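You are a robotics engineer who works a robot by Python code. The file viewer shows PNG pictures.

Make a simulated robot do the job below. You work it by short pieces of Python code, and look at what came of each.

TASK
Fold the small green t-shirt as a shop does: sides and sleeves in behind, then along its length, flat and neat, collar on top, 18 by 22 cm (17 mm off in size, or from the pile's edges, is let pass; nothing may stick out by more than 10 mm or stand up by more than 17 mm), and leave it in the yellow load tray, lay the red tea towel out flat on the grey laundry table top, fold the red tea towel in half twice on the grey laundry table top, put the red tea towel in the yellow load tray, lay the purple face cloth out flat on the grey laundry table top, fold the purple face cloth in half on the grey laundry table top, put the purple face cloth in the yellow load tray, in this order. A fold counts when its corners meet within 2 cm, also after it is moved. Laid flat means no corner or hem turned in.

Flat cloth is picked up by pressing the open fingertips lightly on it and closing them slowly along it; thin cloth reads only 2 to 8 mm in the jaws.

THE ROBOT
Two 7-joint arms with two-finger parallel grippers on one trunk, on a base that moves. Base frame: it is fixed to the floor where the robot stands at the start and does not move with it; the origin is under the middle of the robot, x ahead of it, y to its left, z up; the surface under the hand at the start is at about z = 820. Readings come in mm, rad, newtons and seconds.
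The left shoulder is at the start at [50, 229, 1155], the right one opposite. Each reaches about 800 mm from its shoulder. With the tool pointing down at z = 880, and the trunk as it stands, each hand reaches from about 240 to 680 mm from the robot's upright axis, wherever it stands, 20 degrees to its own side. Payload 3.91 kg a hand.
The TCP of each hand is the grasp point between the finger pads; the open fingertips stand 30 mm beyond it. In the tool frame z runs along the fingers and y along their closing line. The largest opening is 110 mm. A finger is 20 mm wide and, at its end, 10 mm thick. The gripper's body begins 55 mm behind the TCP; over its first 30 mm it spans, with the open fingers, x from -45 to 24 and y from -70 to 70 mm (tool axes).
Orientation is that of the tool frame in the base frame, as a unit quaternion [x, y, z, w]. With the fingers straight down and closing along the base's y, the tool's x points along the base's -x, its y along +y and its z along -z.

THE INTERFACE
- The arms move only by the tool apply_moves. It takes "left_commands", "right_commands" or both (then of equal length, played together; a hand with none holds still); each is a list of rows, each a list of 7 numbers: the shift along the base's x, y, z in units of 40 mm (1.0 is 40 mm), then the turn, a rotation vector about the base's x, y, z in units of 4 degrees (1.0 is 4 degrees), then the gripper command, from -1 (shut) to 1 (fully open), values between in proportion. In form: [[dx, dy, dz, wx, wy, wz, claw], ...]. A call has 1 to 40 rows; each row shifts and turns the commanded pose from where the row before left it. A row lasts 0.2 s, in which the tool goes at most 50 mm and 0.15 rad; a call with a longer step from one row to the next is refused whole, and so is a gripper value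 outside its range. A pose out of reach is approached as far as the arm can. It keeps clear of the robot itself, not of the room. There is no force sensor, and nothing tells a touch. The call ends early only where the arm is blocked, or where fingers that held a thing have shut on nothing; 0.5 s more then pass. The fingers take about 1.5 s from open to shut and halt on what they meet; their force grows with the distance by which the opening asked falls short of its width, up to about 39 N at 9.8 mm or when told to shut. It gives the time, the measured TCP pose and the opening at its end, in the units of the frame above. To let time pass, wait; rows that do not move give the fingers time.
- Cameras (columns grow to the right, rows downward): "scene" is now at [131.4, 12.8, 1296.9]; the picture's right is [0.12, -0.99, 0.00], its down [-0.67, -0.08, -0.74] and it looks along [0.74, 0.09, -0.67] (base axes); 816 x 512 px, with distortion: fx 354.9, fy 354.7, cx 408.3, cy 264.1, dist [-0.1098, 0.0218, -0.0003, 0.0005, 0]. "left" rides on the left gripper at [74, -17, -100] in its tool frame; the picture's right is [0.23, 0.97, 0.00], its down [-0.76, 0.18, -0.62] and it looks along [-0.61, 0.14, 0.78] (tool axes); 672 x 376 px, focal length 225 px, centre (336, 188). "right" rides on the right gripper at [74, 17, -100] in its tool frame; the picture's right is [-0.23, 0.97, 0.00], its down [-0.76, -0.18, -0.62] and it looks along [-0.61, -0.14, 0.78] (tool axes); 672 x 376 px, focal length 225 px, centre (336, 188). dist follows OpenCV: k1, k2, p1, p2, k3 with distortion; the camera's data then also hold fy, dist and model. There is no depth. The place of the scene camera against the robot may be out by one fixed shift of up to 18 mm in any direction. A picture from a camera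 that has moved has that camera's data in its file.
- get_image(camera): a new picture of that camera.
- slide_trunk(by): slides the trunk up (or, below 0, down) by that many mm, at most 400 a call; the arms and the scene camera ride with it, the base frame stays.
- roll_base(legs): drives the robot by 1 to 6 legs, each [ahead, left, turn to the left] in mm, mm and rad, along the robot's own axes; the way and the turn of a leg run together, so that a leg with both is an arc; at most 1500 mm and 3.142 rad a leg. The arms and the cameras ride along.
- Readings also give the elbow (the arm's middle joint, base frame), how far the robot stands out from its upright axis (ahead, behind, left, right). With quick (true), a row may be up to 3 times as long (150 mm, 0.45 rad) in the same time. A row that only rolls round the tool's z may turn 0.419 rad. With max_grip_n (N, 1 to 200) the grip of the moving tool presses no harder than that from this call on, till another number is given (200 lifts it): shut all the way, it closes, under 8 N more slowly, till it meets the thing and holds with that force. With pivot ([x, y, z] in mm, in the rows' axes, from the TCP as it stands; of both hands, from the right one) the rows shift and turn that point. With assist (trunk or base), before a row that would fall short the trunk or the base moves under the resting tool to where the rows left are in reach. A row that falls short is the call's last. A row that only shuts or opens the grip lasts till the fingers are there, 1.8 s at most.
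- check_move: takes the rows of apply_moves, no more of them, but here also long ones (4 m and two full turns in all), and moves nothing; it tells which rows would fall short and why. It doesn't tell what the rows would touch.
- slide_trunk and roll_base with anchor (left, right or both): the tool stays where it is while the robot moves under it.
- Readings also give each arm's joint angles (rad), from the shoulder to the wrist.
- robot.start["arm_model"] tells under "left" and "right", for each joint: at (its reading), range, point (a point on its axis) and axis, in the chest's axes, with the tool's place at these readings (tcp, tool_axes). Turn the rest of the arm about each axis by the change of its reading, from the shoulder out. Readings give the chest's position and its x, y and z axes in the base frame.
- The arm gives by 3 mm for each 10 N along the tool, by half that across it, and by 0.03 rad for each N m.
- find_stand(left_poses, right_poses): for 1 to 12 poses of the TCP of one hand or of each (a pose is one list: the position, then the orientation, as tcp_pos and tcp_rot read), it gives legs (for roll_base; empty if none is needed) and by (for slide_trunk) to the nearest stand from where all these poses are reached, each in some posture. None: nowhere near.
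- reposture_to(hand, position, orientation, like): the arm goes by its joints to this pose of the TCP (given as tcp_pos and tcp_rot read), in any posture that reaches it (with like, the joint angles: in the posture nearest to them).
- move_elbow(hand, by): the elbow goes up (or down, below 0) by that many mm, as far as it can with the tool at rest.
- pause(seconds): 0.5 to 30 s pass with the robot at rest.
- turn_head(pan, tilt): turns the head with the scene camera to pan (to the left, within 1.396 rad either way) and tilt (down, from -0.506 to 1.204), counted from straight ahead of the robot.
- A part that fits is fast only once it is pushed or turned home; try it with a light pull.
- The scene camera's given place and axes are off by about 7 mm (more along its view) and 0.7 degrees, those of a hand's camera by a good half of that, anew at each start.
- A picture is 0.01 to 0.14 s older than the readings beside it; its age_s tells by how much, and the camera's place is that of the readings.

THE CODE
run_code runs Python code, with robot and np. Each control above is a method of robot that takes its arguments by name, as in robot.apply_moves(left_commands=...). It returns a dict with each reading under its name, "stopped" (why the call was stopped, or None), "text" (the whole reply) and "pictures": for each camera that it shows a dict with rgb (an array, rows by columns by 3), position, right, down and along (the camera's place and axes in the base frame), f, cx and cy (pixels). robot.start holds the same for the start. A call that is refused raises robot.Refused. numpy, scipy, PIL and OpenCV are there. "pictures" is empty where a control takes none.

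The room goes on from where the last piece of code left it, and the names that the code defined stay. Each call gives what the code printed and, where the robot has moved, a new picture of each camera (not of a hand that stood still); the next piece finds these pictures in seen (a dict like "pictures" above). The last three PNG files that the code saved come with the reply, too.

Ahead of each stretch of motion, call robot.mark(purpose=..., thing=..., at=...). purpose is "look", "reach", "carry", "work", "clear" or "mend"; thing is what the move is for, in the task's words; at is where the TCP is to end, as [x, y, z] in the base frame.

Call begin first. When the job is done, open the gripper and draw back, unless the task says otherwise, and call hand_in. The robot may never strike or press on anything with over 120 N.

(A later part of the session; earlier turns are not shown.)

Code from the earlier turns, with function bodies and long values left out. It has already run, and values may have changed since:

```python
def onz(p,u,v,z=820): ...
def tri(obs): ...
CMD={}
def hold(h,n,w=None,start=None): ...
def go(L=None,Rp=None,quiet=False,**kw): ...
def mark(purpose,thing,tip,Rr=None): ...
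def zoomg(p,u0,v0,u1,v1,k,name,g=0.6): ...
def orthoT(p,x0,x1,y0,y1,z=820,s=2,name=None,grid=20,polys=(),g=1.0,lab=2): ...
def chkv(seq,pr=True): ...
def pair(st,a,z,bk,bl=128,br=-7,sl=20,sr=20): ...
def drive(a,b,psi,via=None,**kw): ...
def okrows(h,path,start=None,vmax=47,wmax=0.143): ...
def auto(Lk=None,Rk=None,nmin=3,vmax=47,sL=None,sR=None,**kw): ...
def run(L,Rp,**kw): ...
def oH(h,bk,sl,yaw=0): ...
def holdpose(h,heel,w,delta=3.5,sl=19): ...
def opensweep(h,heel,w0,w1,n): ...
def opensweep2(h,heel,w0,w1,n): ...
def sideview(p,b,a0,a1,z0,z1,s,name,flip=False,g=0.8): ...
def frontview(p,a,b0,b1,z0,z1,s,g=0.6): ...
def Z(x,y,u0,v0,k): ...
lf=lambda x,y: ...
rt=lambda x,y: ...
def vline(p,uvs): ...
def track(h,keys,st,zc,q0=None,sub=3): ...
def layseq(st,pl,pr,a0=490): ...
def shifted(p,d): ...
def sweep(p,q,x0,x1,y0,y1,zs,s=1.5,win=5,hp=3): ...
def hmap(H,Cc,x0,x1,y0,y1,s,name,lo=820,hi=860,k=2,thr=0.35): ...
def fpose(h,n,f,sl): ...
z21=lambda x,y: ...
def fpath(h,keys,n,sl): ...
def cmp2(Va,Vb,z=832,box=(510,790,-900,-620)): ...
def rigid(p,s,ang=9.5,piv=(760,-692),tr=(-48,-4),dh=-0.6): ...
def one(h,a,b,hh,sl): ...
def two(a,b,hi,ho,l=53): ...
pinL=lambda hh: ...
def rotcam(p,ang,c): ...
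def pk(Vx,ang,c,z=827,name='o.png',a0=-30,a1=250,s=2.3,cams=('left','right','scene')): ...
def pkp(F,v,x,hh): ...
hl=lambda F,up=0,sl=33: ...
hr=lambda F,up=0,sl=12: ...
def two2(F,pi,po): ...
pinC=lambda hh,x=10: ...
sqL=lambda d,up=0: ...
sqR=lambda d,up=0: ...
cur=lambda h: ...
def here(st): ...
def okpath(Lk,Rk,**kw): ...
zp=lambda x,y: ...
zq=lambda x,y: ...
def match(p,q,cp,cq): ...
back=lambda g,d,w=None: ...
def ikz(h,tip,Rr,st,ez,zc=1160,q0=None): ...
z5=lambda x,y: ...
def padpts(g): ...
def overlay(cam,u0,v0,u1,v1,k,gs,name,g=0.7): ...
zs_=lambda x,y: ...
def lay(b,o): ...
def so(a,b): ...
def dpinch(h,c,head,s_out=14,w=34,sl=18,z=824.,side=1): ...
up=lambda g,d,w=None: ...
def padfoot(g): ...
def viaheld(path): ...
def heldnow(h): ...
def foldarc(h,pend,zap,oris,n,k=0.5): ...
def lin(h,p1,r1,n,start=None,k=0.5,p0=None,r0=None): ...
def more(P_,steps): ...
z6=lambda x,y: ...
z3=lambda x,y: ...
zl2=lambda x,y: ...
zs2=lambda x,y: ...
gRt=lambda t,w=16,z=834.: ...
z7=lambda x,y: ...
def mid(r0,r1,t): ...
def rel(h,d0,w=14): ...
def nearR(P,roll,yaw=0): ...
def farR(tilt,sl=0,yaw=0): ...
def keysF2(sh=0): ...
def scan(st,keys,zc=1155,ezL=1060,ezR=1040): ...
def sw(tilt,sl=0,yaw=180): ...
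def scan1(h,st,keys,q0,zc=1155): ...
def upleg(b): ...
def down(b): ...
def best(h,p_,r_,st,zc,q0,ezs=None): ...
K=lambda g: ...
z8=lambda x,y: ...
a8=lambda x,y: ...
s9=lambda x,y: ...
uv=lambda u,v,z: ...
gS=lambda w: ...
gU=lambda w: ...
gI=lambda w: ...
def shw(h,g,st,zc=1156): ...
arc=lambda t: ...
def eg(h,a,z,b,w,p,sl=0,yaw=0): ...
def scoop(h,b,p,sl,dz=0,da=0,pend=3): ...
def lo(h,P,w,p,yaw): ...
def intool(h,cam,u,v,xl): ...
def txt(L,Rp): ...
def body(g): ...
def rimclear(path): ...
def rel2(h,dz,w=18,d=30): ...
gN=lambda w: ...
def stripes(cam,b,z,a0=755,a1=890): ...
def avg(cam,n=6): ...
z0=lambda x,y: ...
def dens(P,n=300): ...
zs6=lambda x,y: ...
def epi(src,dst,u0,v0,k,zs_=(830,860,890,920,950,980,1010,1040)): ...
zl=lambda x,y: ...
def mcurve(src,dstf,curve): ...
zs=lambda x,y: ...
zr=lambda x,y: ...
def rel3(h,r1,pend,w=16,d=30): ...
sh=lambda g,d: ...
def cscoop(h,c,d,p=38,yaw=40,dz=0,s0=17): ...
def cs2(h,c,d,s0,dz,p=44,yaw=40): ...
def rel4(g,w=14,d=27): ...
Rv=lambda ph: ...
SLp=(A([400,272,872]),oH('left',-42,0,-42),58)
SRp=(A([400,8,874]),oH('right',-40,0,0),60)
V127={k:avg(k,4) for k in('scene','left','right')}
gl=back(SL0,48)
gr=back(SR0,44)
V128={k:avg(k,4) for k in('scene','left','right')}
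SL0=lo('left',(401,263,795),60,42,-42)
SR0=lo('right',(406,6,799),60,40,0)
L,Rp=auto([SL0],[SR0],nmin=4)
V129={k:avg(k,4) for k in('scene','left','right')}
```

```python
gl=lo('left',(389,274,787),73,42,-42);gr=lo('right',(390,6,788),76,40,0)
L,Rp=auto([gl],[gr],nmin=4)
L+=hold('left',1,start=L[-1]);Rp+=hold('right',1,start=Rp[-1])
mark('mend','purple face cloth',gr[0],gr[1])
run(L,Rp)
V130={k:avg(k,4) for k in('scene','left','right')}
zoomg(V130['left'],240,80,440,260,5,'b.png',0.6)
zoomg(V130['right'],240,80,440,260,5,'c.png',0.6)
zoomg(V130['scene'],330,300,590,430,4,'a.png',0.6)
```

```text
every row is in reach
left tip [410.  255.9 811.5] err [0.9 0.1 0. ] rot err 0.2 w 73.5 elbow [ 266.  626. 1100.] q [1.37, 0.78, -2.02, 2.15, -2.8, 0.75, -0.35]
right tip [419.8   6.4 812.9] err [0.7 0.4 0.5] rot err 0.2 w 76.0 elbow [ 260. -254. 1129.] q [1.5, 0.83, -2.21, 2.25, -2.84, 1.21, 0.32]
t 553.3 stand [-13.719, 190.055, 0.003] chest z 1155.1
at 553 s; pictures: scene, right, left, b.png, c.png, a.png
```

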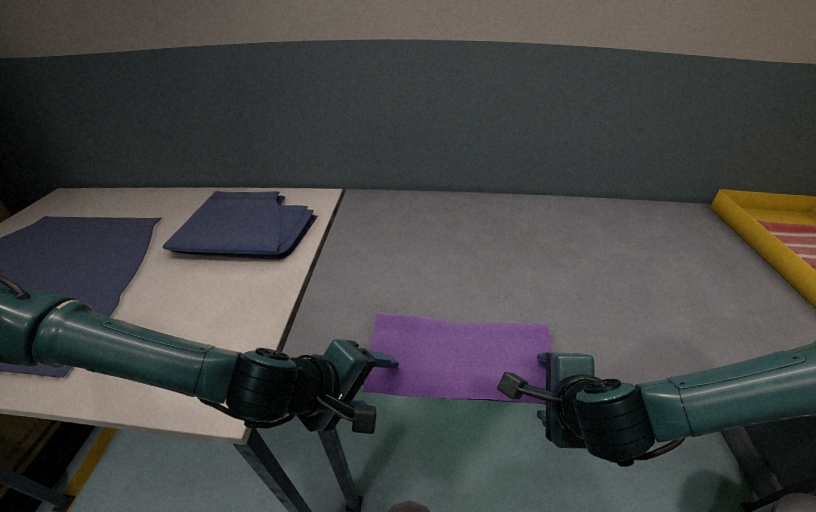

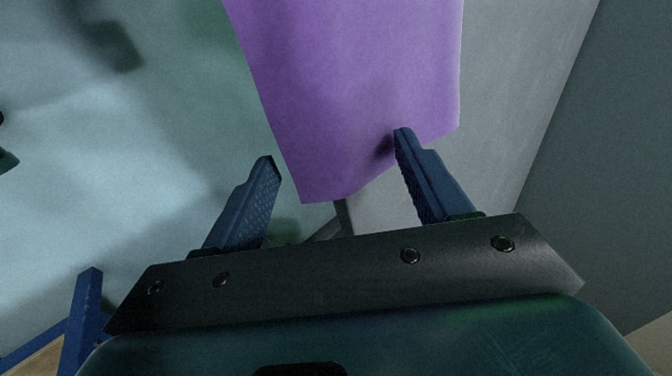

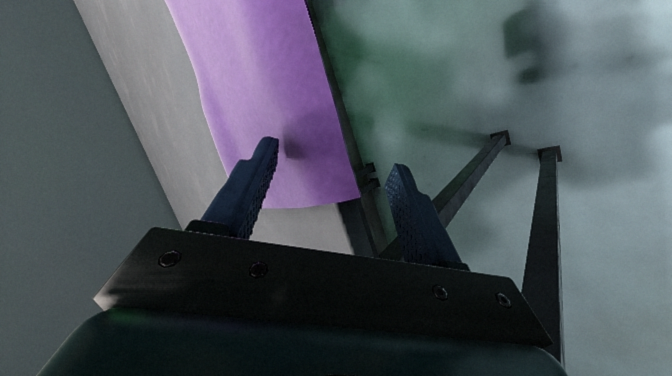

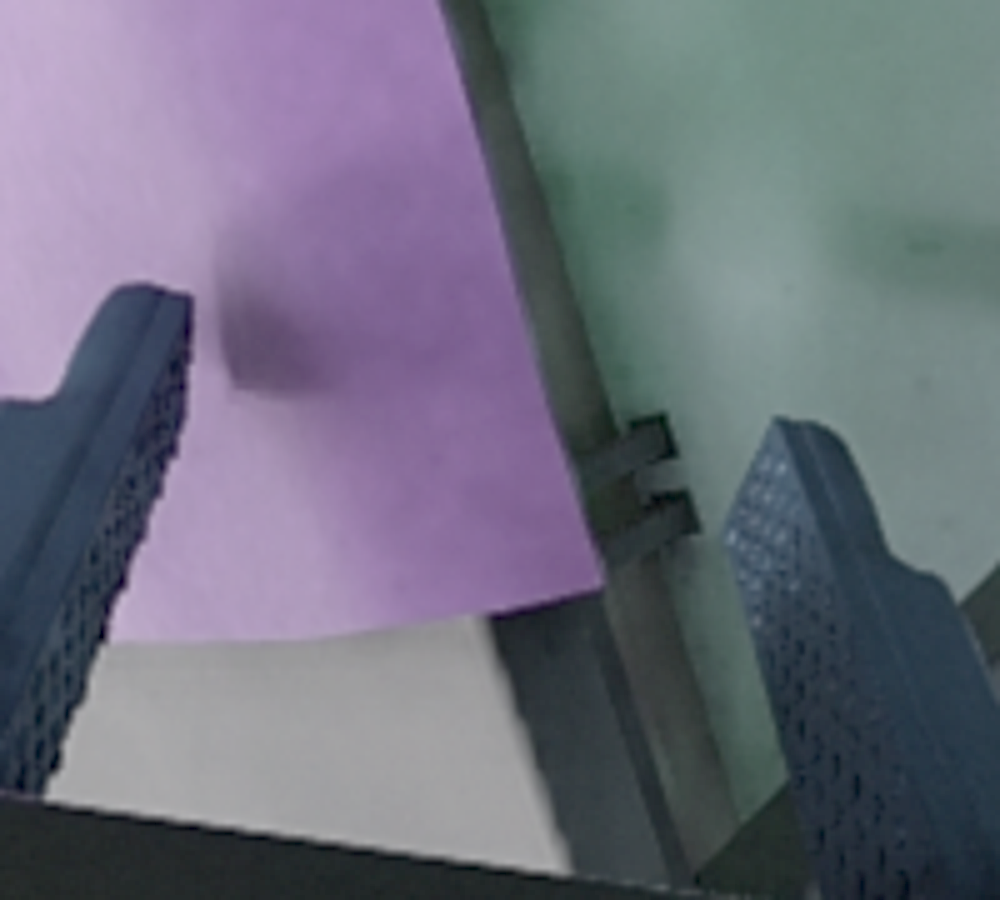

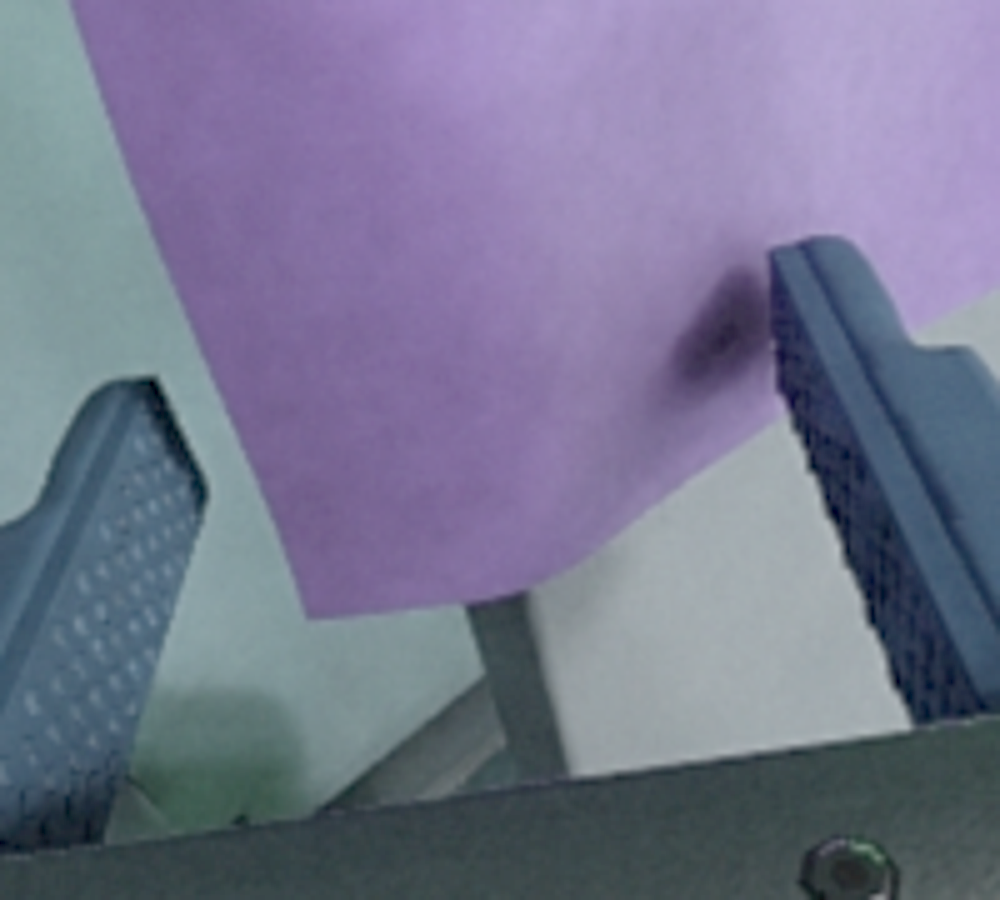

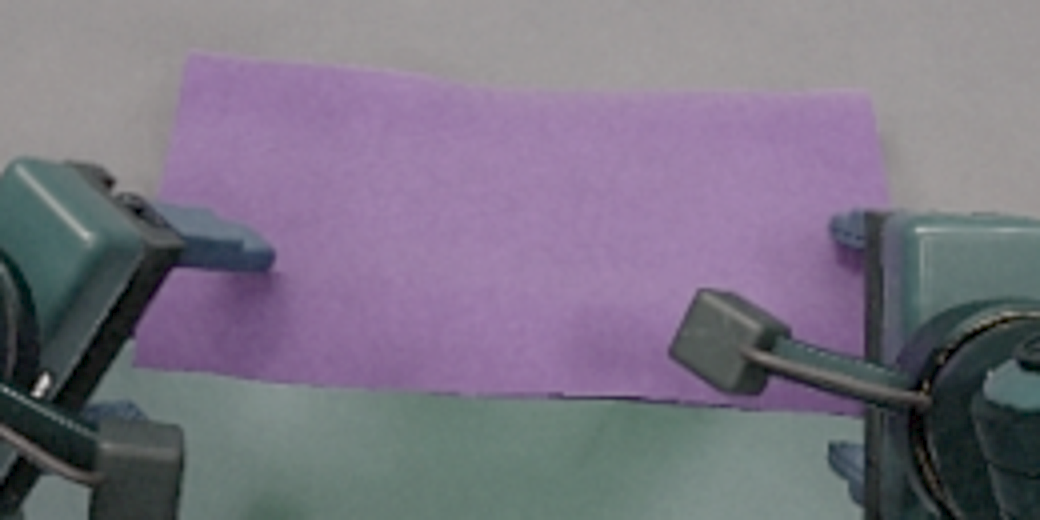

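```python
uL=Z(603,585,240,80,5);uS=Z(135,367,330,300,4);uR=Z(308,618,240,80,5)
print('L tri scene',tri([(V130['left'],*uL),(V130['scene'],*uS)]))
u128=Z(522,627,280,60,6)
print('L tri 128',tri([(V130['left'],*uL),(V128['left'],*u128)]))
for z in(824,820,816,812,808): print(z,onz(V130['left'],*uL,z=z).round(1),onz(V128['left'],*u128,z=z).round(1),onz(V130['right'],*uR,z=z).round(1),onz(V128['right'],*Z(620,682,200,60,6),z=z).round(1))
print('edge L',onz(V130['left'],*Z(490,620,240,80,5),z=819),onz(V130['left'],*Z(570,870,240,80,5),z=819))
print('edge R',onz(V130['right'],*Z(528,600,240,80,5),z=822),onz(V130['right'],*Z(570,770,240,80,5),z=822))
print(V130['left']['position'],V130['right']['position'])
zoomg(V130['left'],320,160,400,230,12,'b.png',0.45)
orthoT(V130['scene'],340,600,-80,340,z=822,s=2.5,g=0.7,name='a.png')
```

```text
L tri scene (array([393.6, 277.9, 816.6]), [array([0.5, 0.6]), array([ 0.3, -0.1])])
L tri 128 (array([393.7, 277.3, 817. ]), [array([-0.3, -0.1]), array([0.3, 0.1])])
824 [387.3 275.1 824. ] [388.6 276.2 824. ] [384.3  -1.8 824. ] [389.3 -11.  824. ]
820 [390.8 276.4 820. ] [391.6 276.8 820. ] [385.6  -5.2 820. ] [390.9 -13.6 820. ]
816 [394.4 277.7 816. ] [394.7 277.4 816. ] [386.9  -8.5 816. ] [392.5 -16.2 816. ]
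812 [397.9 279.  812. ] [397.8 278.  812. ] [388.2 -11.8 812. ] [394.1 -18.8 812. ]
808 [401.4 280.3 808. ] [400.8 278.5 808. ] [389.5 -15.1 808. ] [395.7 -21.4 808. ]
edge L [412.1 280.  819. ] [413.1 316.9 819. ]
edge R [414. -23. 822.] [413.2 -58.3 822. ]
[307.  245.1 914.8] [353.9  77.  919. ]
at 553 s; pictures: b.png, a.png
```

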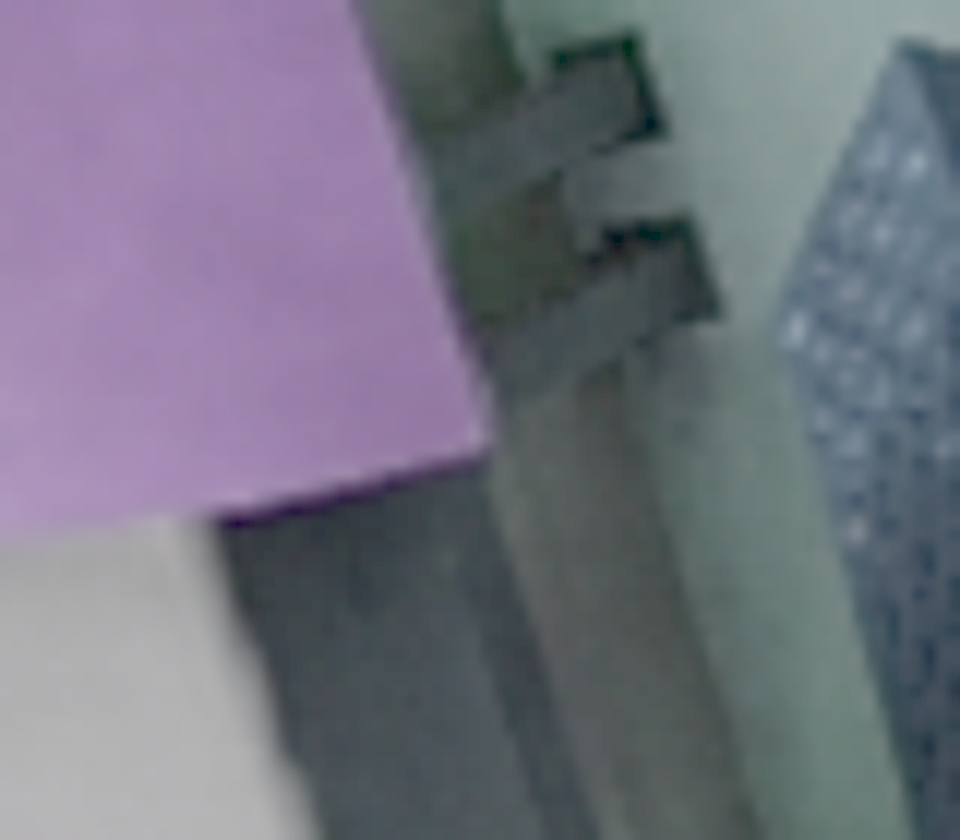

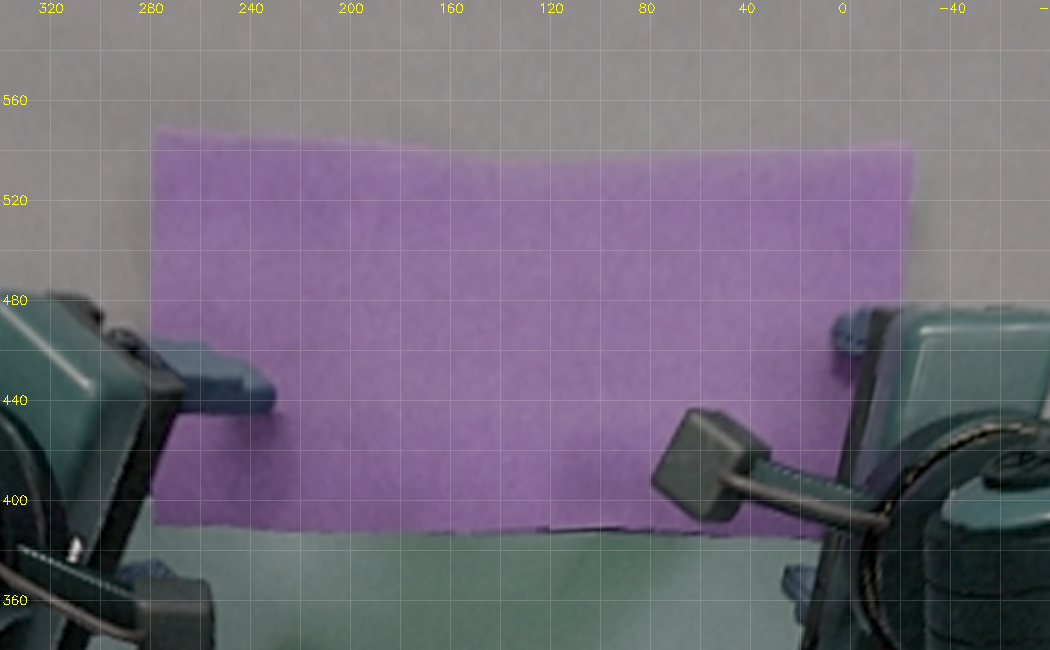

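```python
Lk=[lo('left',P,w,42,-42) for P,w in[((396,269,787),73),((401,265,790),70),((402,264.5,797),62),((402,264.5,806),50),((402,264.5,815),40),((402.5,264,823),30),((406,261,827.5),22),((411,257,828.5),17)]]
Rk=[lo('right',P,w,40,0) for P,w in[((395,6,787),78),((399,6,790),74),((401,6,798),64),((403,6,807),53),((405,6,816),42),((407,6,825),32),((410,6,830),23),((414,6,831.5),17)]]
mark('reach','purple face cloth',Lk[-1][0],Lk[-1][1])
run(Lk,Rk)
V131={k:avg(k,4) for k in('scene','left','right')}
zoomg(V131['left'],240,80,440,260,5,'b.png',0.6)
zoomg(V131['right'],240,80,440,260,5,'c.png',0.6)
zoomg(V131['scene'],330,300,590,430,4,'a.png',0.6)
```

```text
every row is in reach
left tip [416.7 252.6 834.1] err [ 1.  -0.2 -0.1] rot err 0.1 w 16.8 elbow [ 268.  625. 1114.] q [1.43, 0.77, -2.01, 2.17, -2.7, 0.77, -0.38]
right tip [421.6   7.2 837.6] err [1.1 1.2 0.6] rot err 0.3 w 14.9 elbow [ 255. -261. 1142.] q [1.56, 0.86, -2.17, 2.3, -2.76, 1.22, 0.27]
t 555.1 stand [-13.719, 190.055, 0.003] chest z 1155.1
at 555 s; pictures: scene, right, left, b.png, c.png, a.png
```

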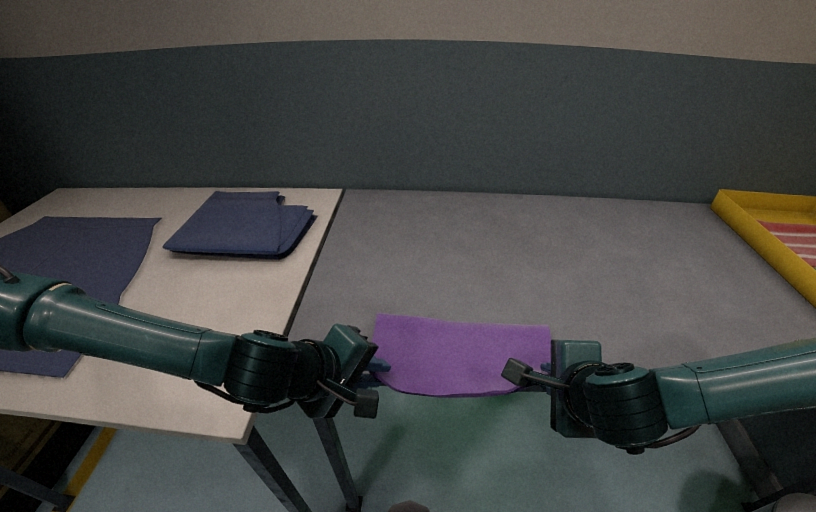

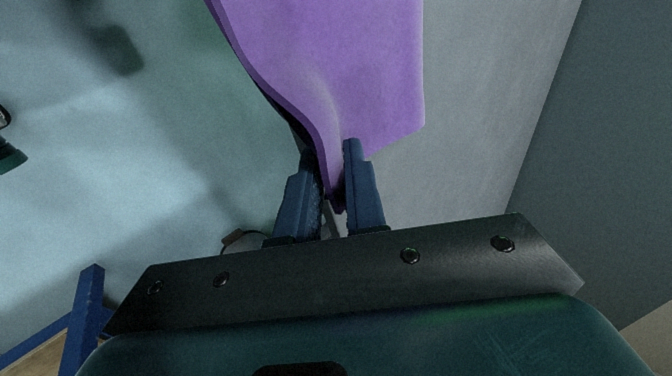

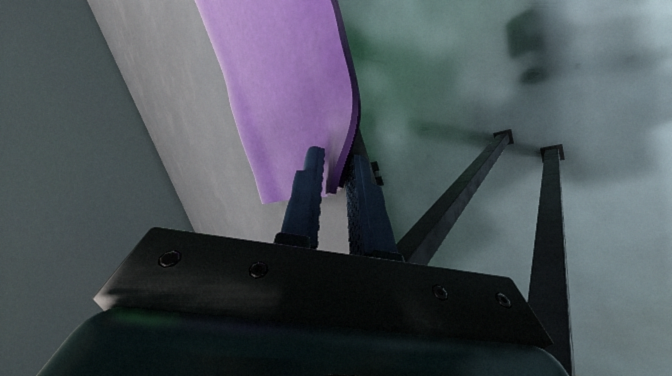

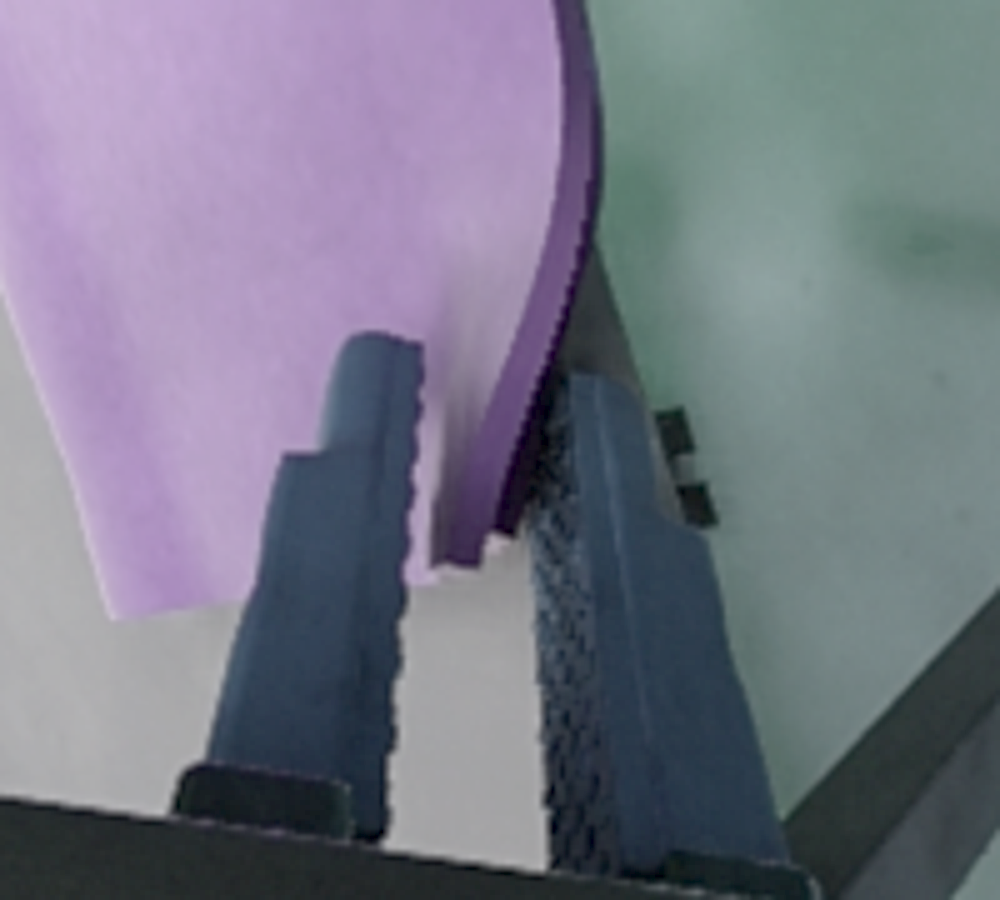

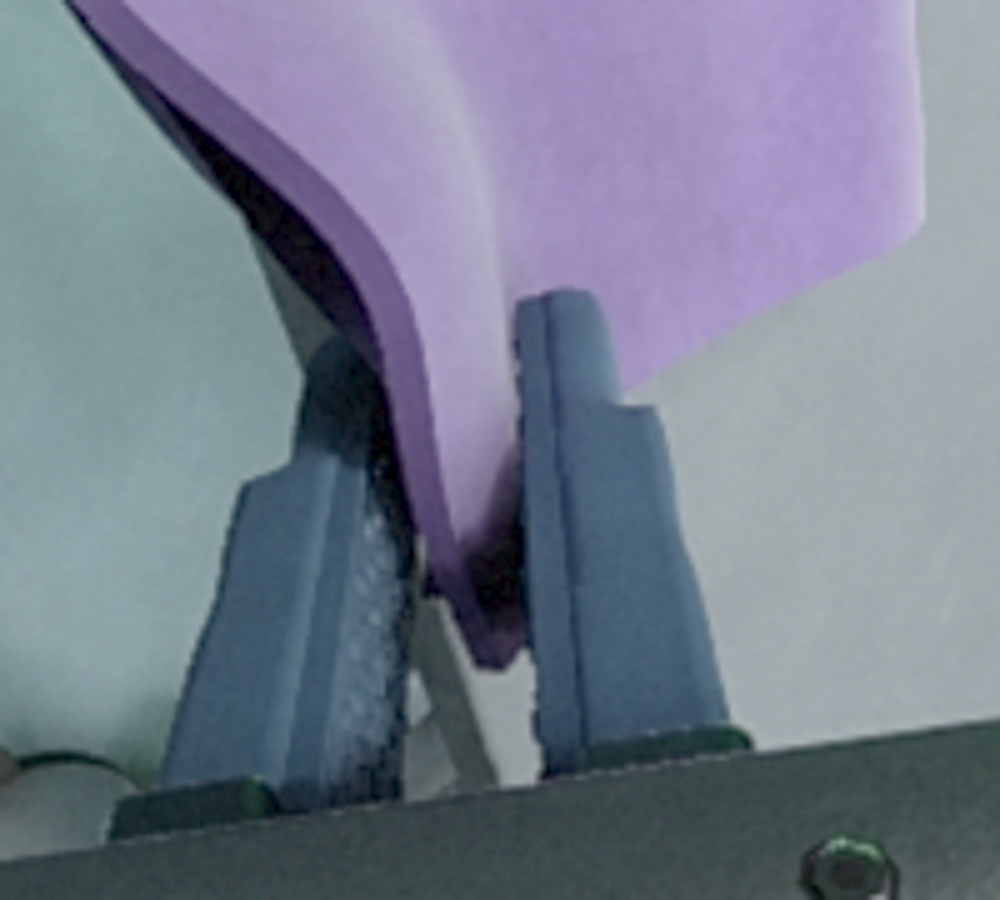

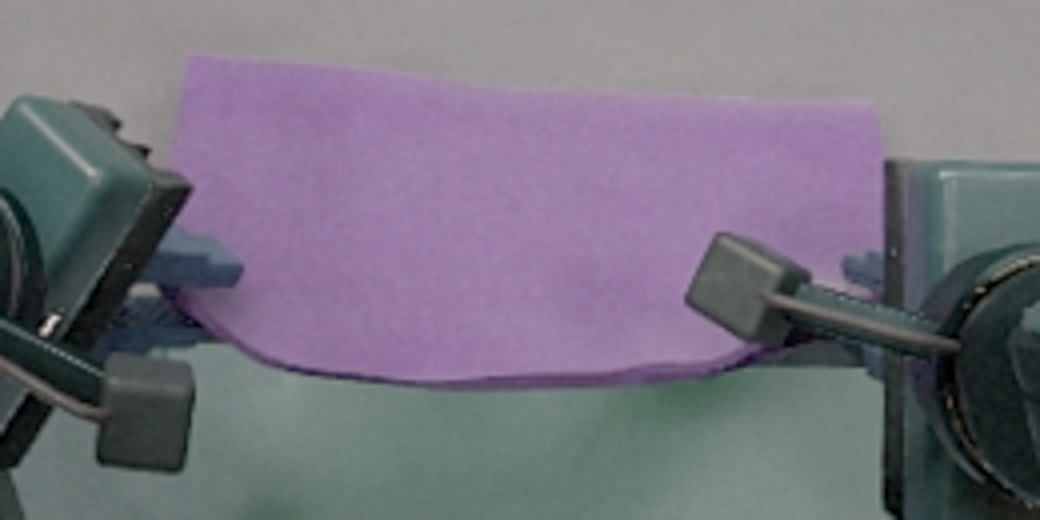

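```python
c=avg('right',10);zoomg(c,270,100,370,225,8,'c.png',0.35)
cl=avg('left',10);zoomg(cl,300,110,400,220,8,'b.png',0.4)
for nm,uv in[('topcorner',(455,565)),('botcorner',(508,532))]:
    print(nm,[intool('left',V131['left'],*Z(*uv,240,80,5),x).round(1) for x in(-10,-5,0,5,10)])
for nm,uv in[('topcorner',(492,668)),('botcorner',(432,595)),('hem',(415,420))]:
    print(nm,[intool('right',V131['right'],*Z(*uv,240,80,5),x).round(1) for x in(-25,-20,-10,0,10)])
```

```text
topcorner [array([-10. ,  -0.9, -16.6]), array([ -5. ,  -1.8, -22.7]), array([  0. ,  -2.8, -28.8]), array([  5. ,  -3.8, -34.9]), array([ 10. ,  -4.7, -41. ])]
botcorner [array([-10.,   6.,  -8.]), array([ -5. ,   4.6, -14.5]), array([  0. ,   3.3, -21.1]), array([  5. ,   1.9, -27.7]), array([ 10. ,   0.6, -34.3])]
topcorner [array([-25. ,  -2.6, -27.1]), array([-20. ,  -1.5, -32.2]), array([-10. ,   0.6, -42.4]), array([  0. ,   2.8, -52.6]), array([ 10. ,   4.9, -62.8])]
botcorner [array([-25. , -10.6, -11.6]), array([-20. ,  -9.1, -17.5]), array([-10. ,  -6.1, -29.4]), array([  0. ,  -3.1, -41.2]), array([ 10. ,  -0.1, -53.1])]
hem [array([-25. , -14.9,  33. ]), array([-20. , -13.1,  24.7]), array([-10. ,  -9.7,   8.2]), array([ 0. , -6.3, -8.4]), array([ 10. ,  -2.9, -24.9])]
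at 555 s; pictures: c.png, b.png
```

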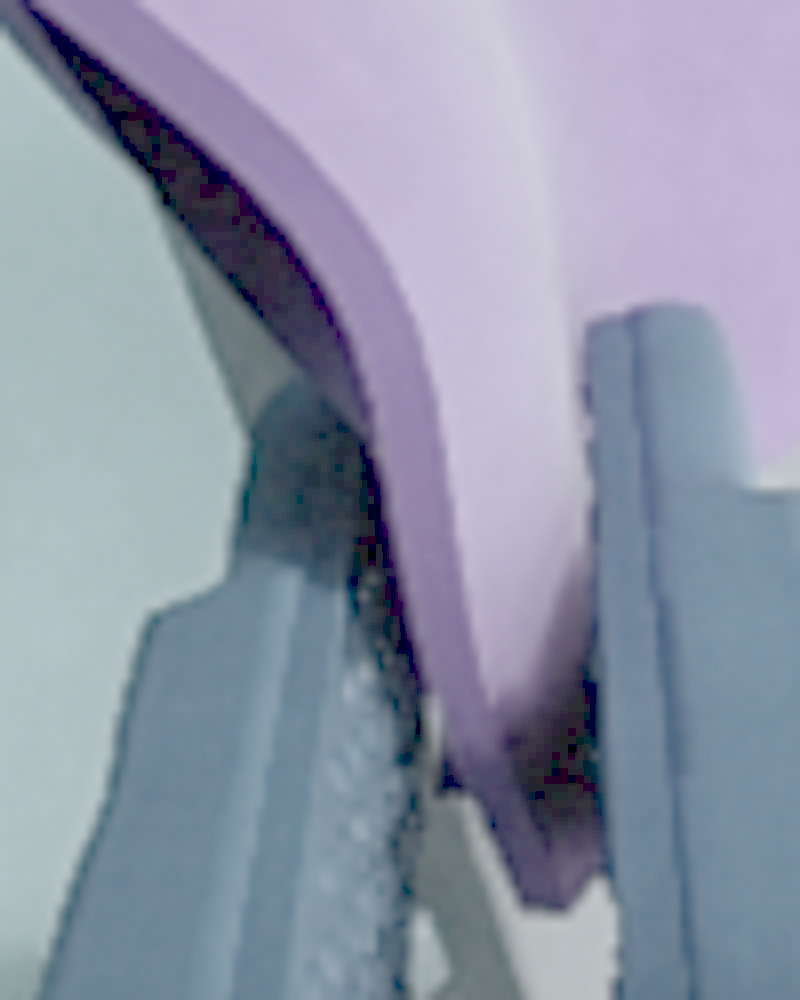

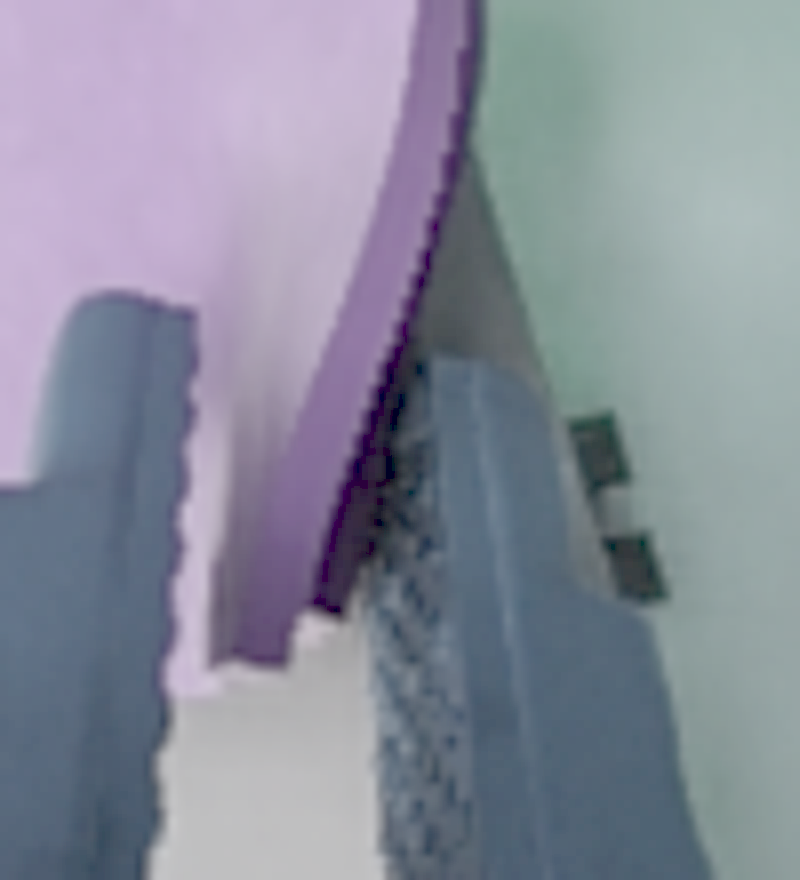

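```python
Lk=[lo('left',P,w,42,-42) for P,w in[((413.5,255,828),17),((416.5,253,827.5),17)]]
Rk=[lo('right',P,w,40,0) for P,w in[((418,6,831),17),((422,6,830.5),17)]]
mark('reach','purple face cloth',Lk[-1][0],Lk[-1][1])
run(Lk,Rk)
V132={k:avg(k,6) for k in('scene','left','right')}
zoomg(V132['right'],270,100,370,225,8,'c.png',0.35)
zoomg(V132['left'],300,110,400,220,8,'b.png',0.4)
zoomg(V132['scene'],330,300,590,430,4,'a.png',0.6)
```

```text
every row is in reach
left tip [421.7 249.  833.1] err [ 0.6  0.2 -0.1] rot err 0.1 w 16.8 elbow [ 272.  622. 1113.] q [1.43, 0.76, -2.0, 2.15, -2.7, 0.76, -0.39]
right tip [429.3   5.9 836.3] err [ 0.8 -0.1  0.3] rot err 0.1 w 15.1 elbow [ 255. -260. 1142.] q [1.56, 0.86, -2.17, 2.27, -2.75, 1.2, 0.26]
t 556.1 stand [-13.719, 190.055, 0.003] chest z 1155.1
at 556 s; pictures: scene, right, left, c.png, b.png, a.png
```

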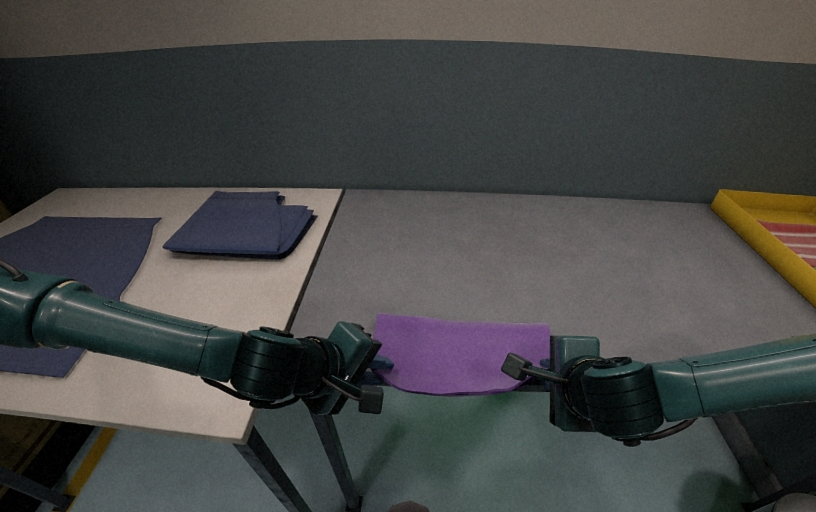

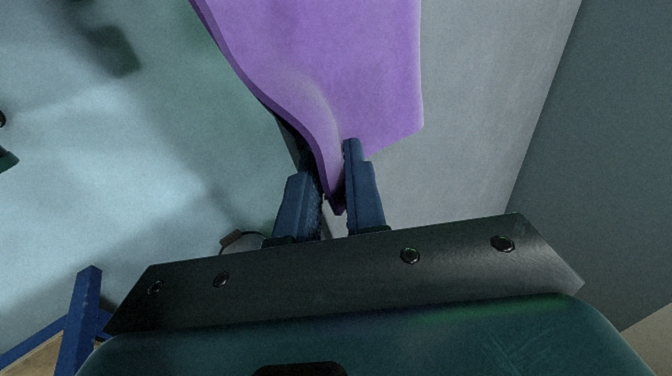

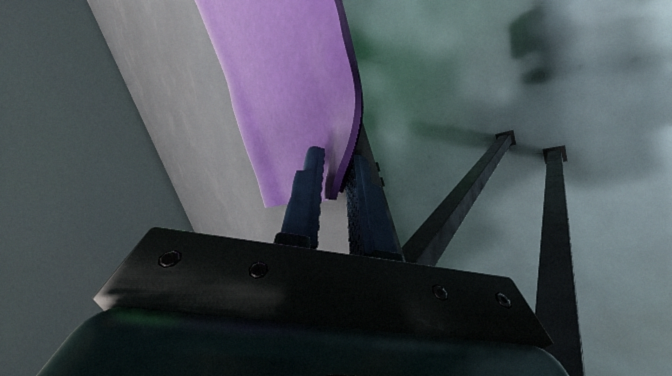

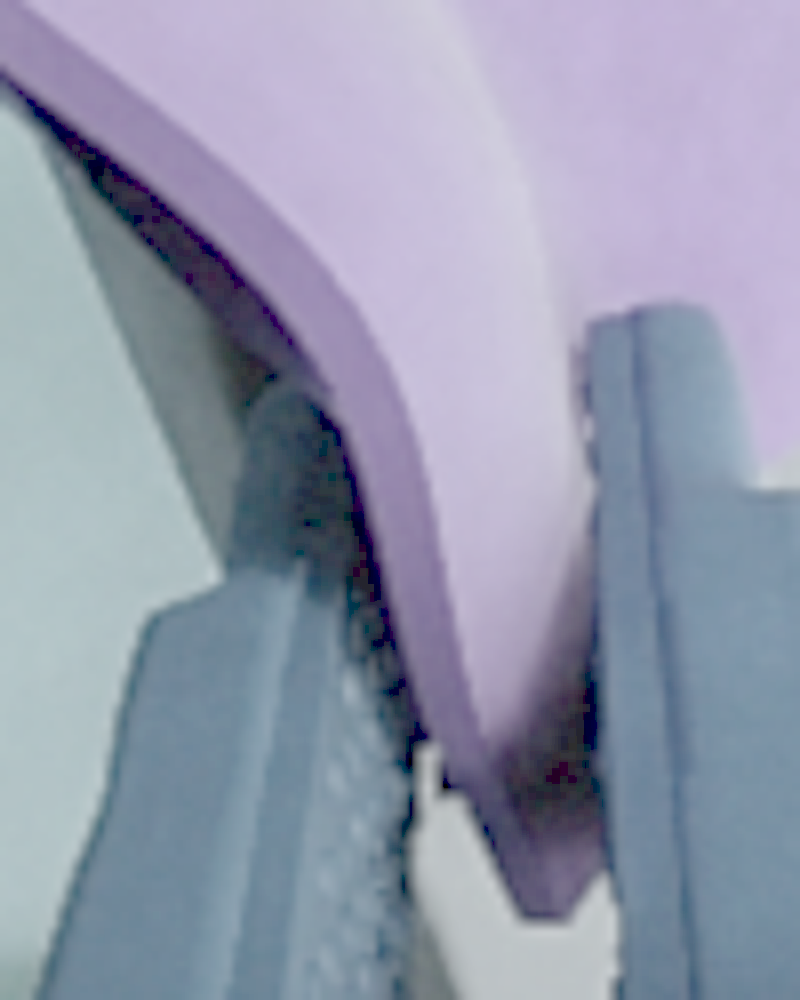

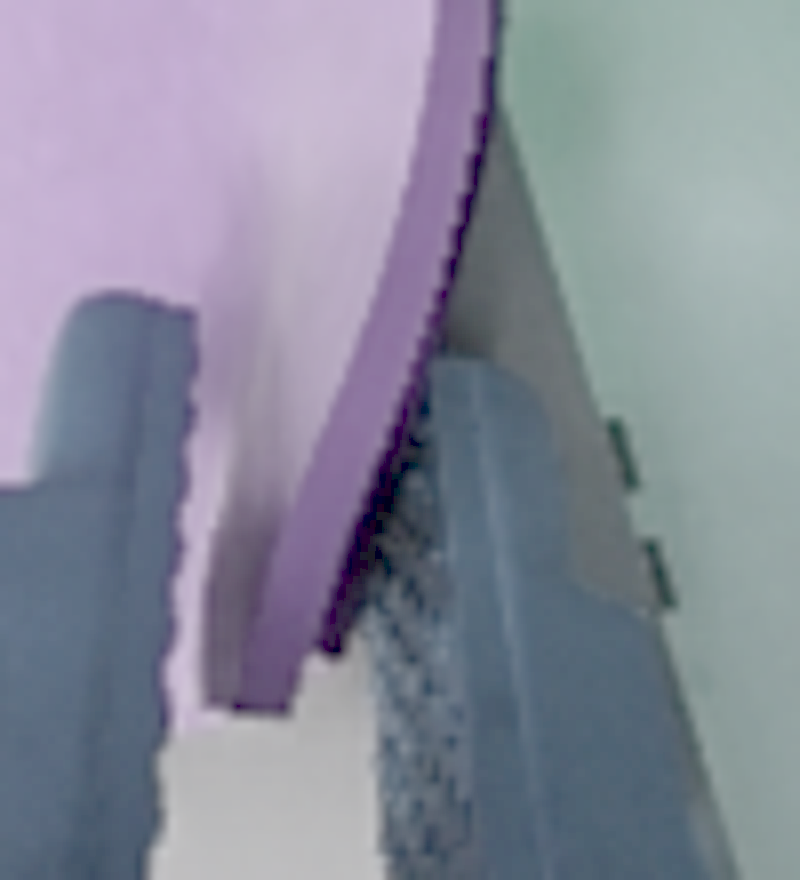

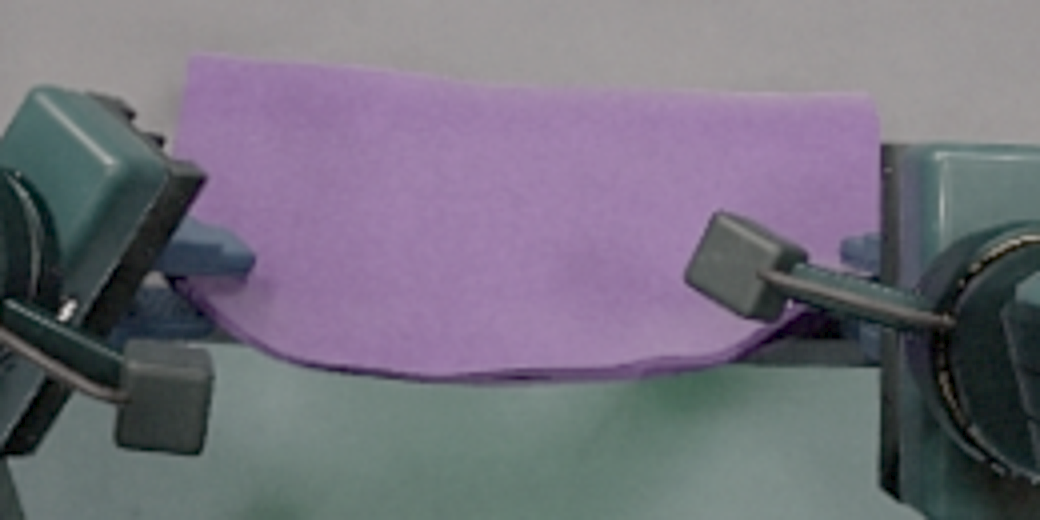

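```python
mark('reach','purple face cloth',CMD['left'][0],CMD['left'][1])
go(hold('left',1,0),hold('right',1,0))
V133={k:avg(k,6) for k in('scene','left','right')}
zoomg(V133['right'],270,100,370,225,8,'c.png',0.35)
zoomg(V133['left'],300,110,400,220,8,'b.png',0.4)
```

```text
left tip [421.8 249.  833.3] err [0.7 0.2 0.1] rot err 0.1 w 4.8 elbow [ 272.  622. 1113.] q [1.43, 0.76, -2.0, 2.15, -2.7, 0.76, -0.39]
right tip [429.3   5.9 836.3] err [ 0.8 -0.1  0.4] rot err 0.0 w 6.5 elbow [ 255. -260. 1142.] q [1.56, 0.86, -2.17, 2.27, -2.76, 1.2, 0.26]
t 556.9 stand [-13.719, 190.055, 0.003] chest z 1155.1
at 557 s; pictures: scene, right, left, c.png, b.png
```

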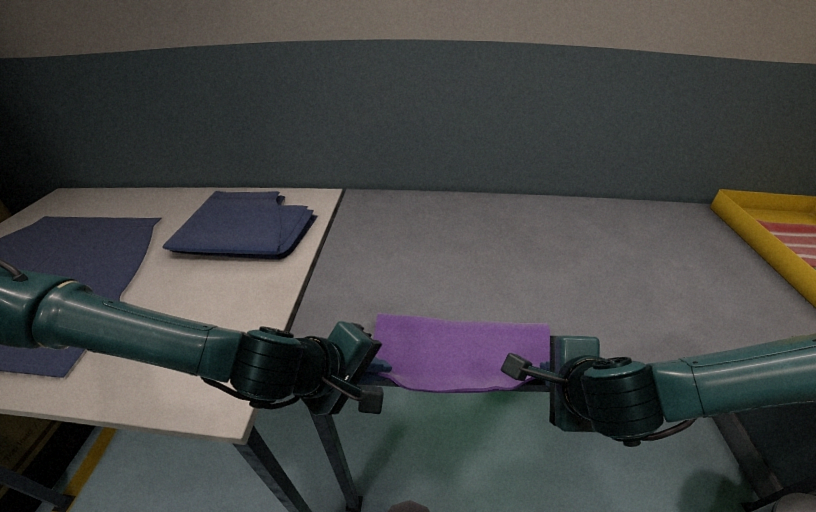

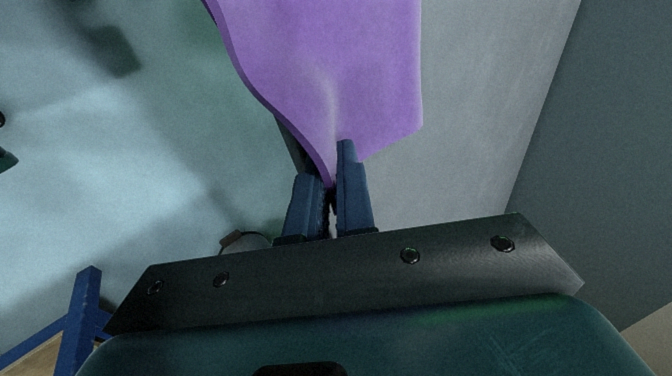

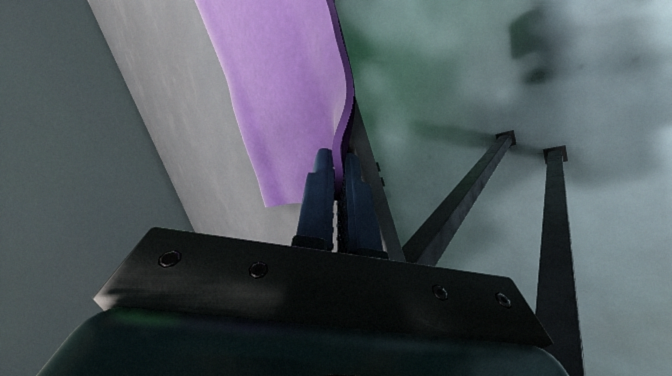

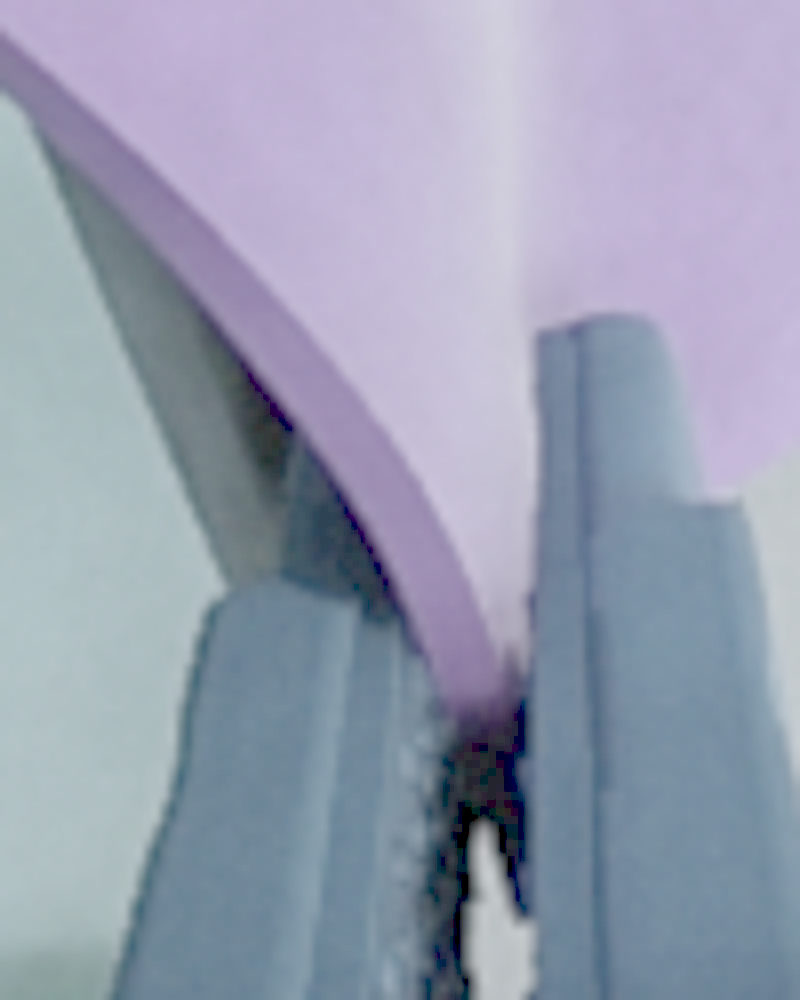

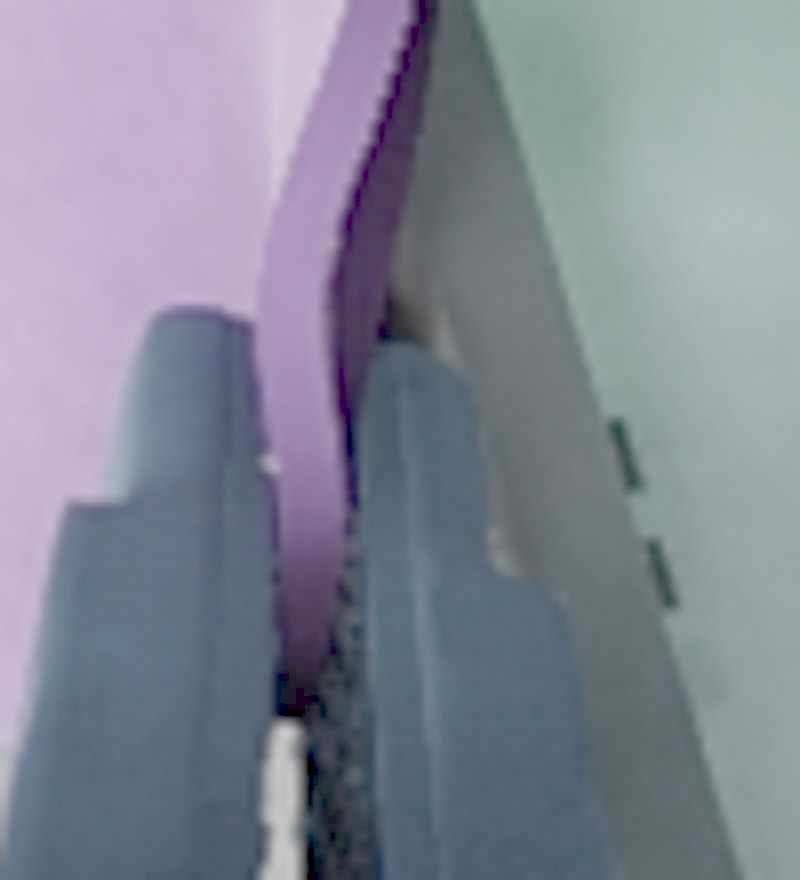

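```python
GL=tuple(CMD['left']);GR=tuple(CMD['right'])
print(GL[0]-GR[0])
L=[sh(GL,d) for d in[(0,0,6),(2,0,16),(5,0,28),(8,0,38)]];Rp=[sh(GR,d) for d in[(0,0,6),(2,0,16),(5,0,28),(8,0,38)]]
mark('carry','purple face cloth',L[-1][0],L[-1][1])
run(L,Rp)
V134={k:avg(k,6) for k in('scene','left','right')}
zoomg(V134['right'],220,40,420,240,5,'c.png',0.45)
zoomg(V134['left'],240,40,440,240,5,'b.png',0.45)
zoomg(V134['scene'],330,300,590,430,4,'a.png',0.6)
```

```text
[ -7.3 242.8  -2.8]
every row is in reach
left tip [429.6 248.9 871.4] err [0.5 0.1 0.2] rot err 0.2 w 4.8 elbow [ 274.  624. 1144.] q [1.56, 0.76, -2.01, 2.19, -2.56, 0.76, -0.42]
right tip [437.2   5.9 875.2] err [ 0.6 -0.1  1.3] rot err 0.0 w 6.5 elbow [ 251. -265. 1166.] q [1.67, 0.88, -2.14, 2.31, -2.62, 1.2, 0.2]
t 558.2 stand [-13.719, 190.055, 0.003] chest z 1156.0
at 558 s; pictures: scene, right, left, c.png, b.png, a.png
```

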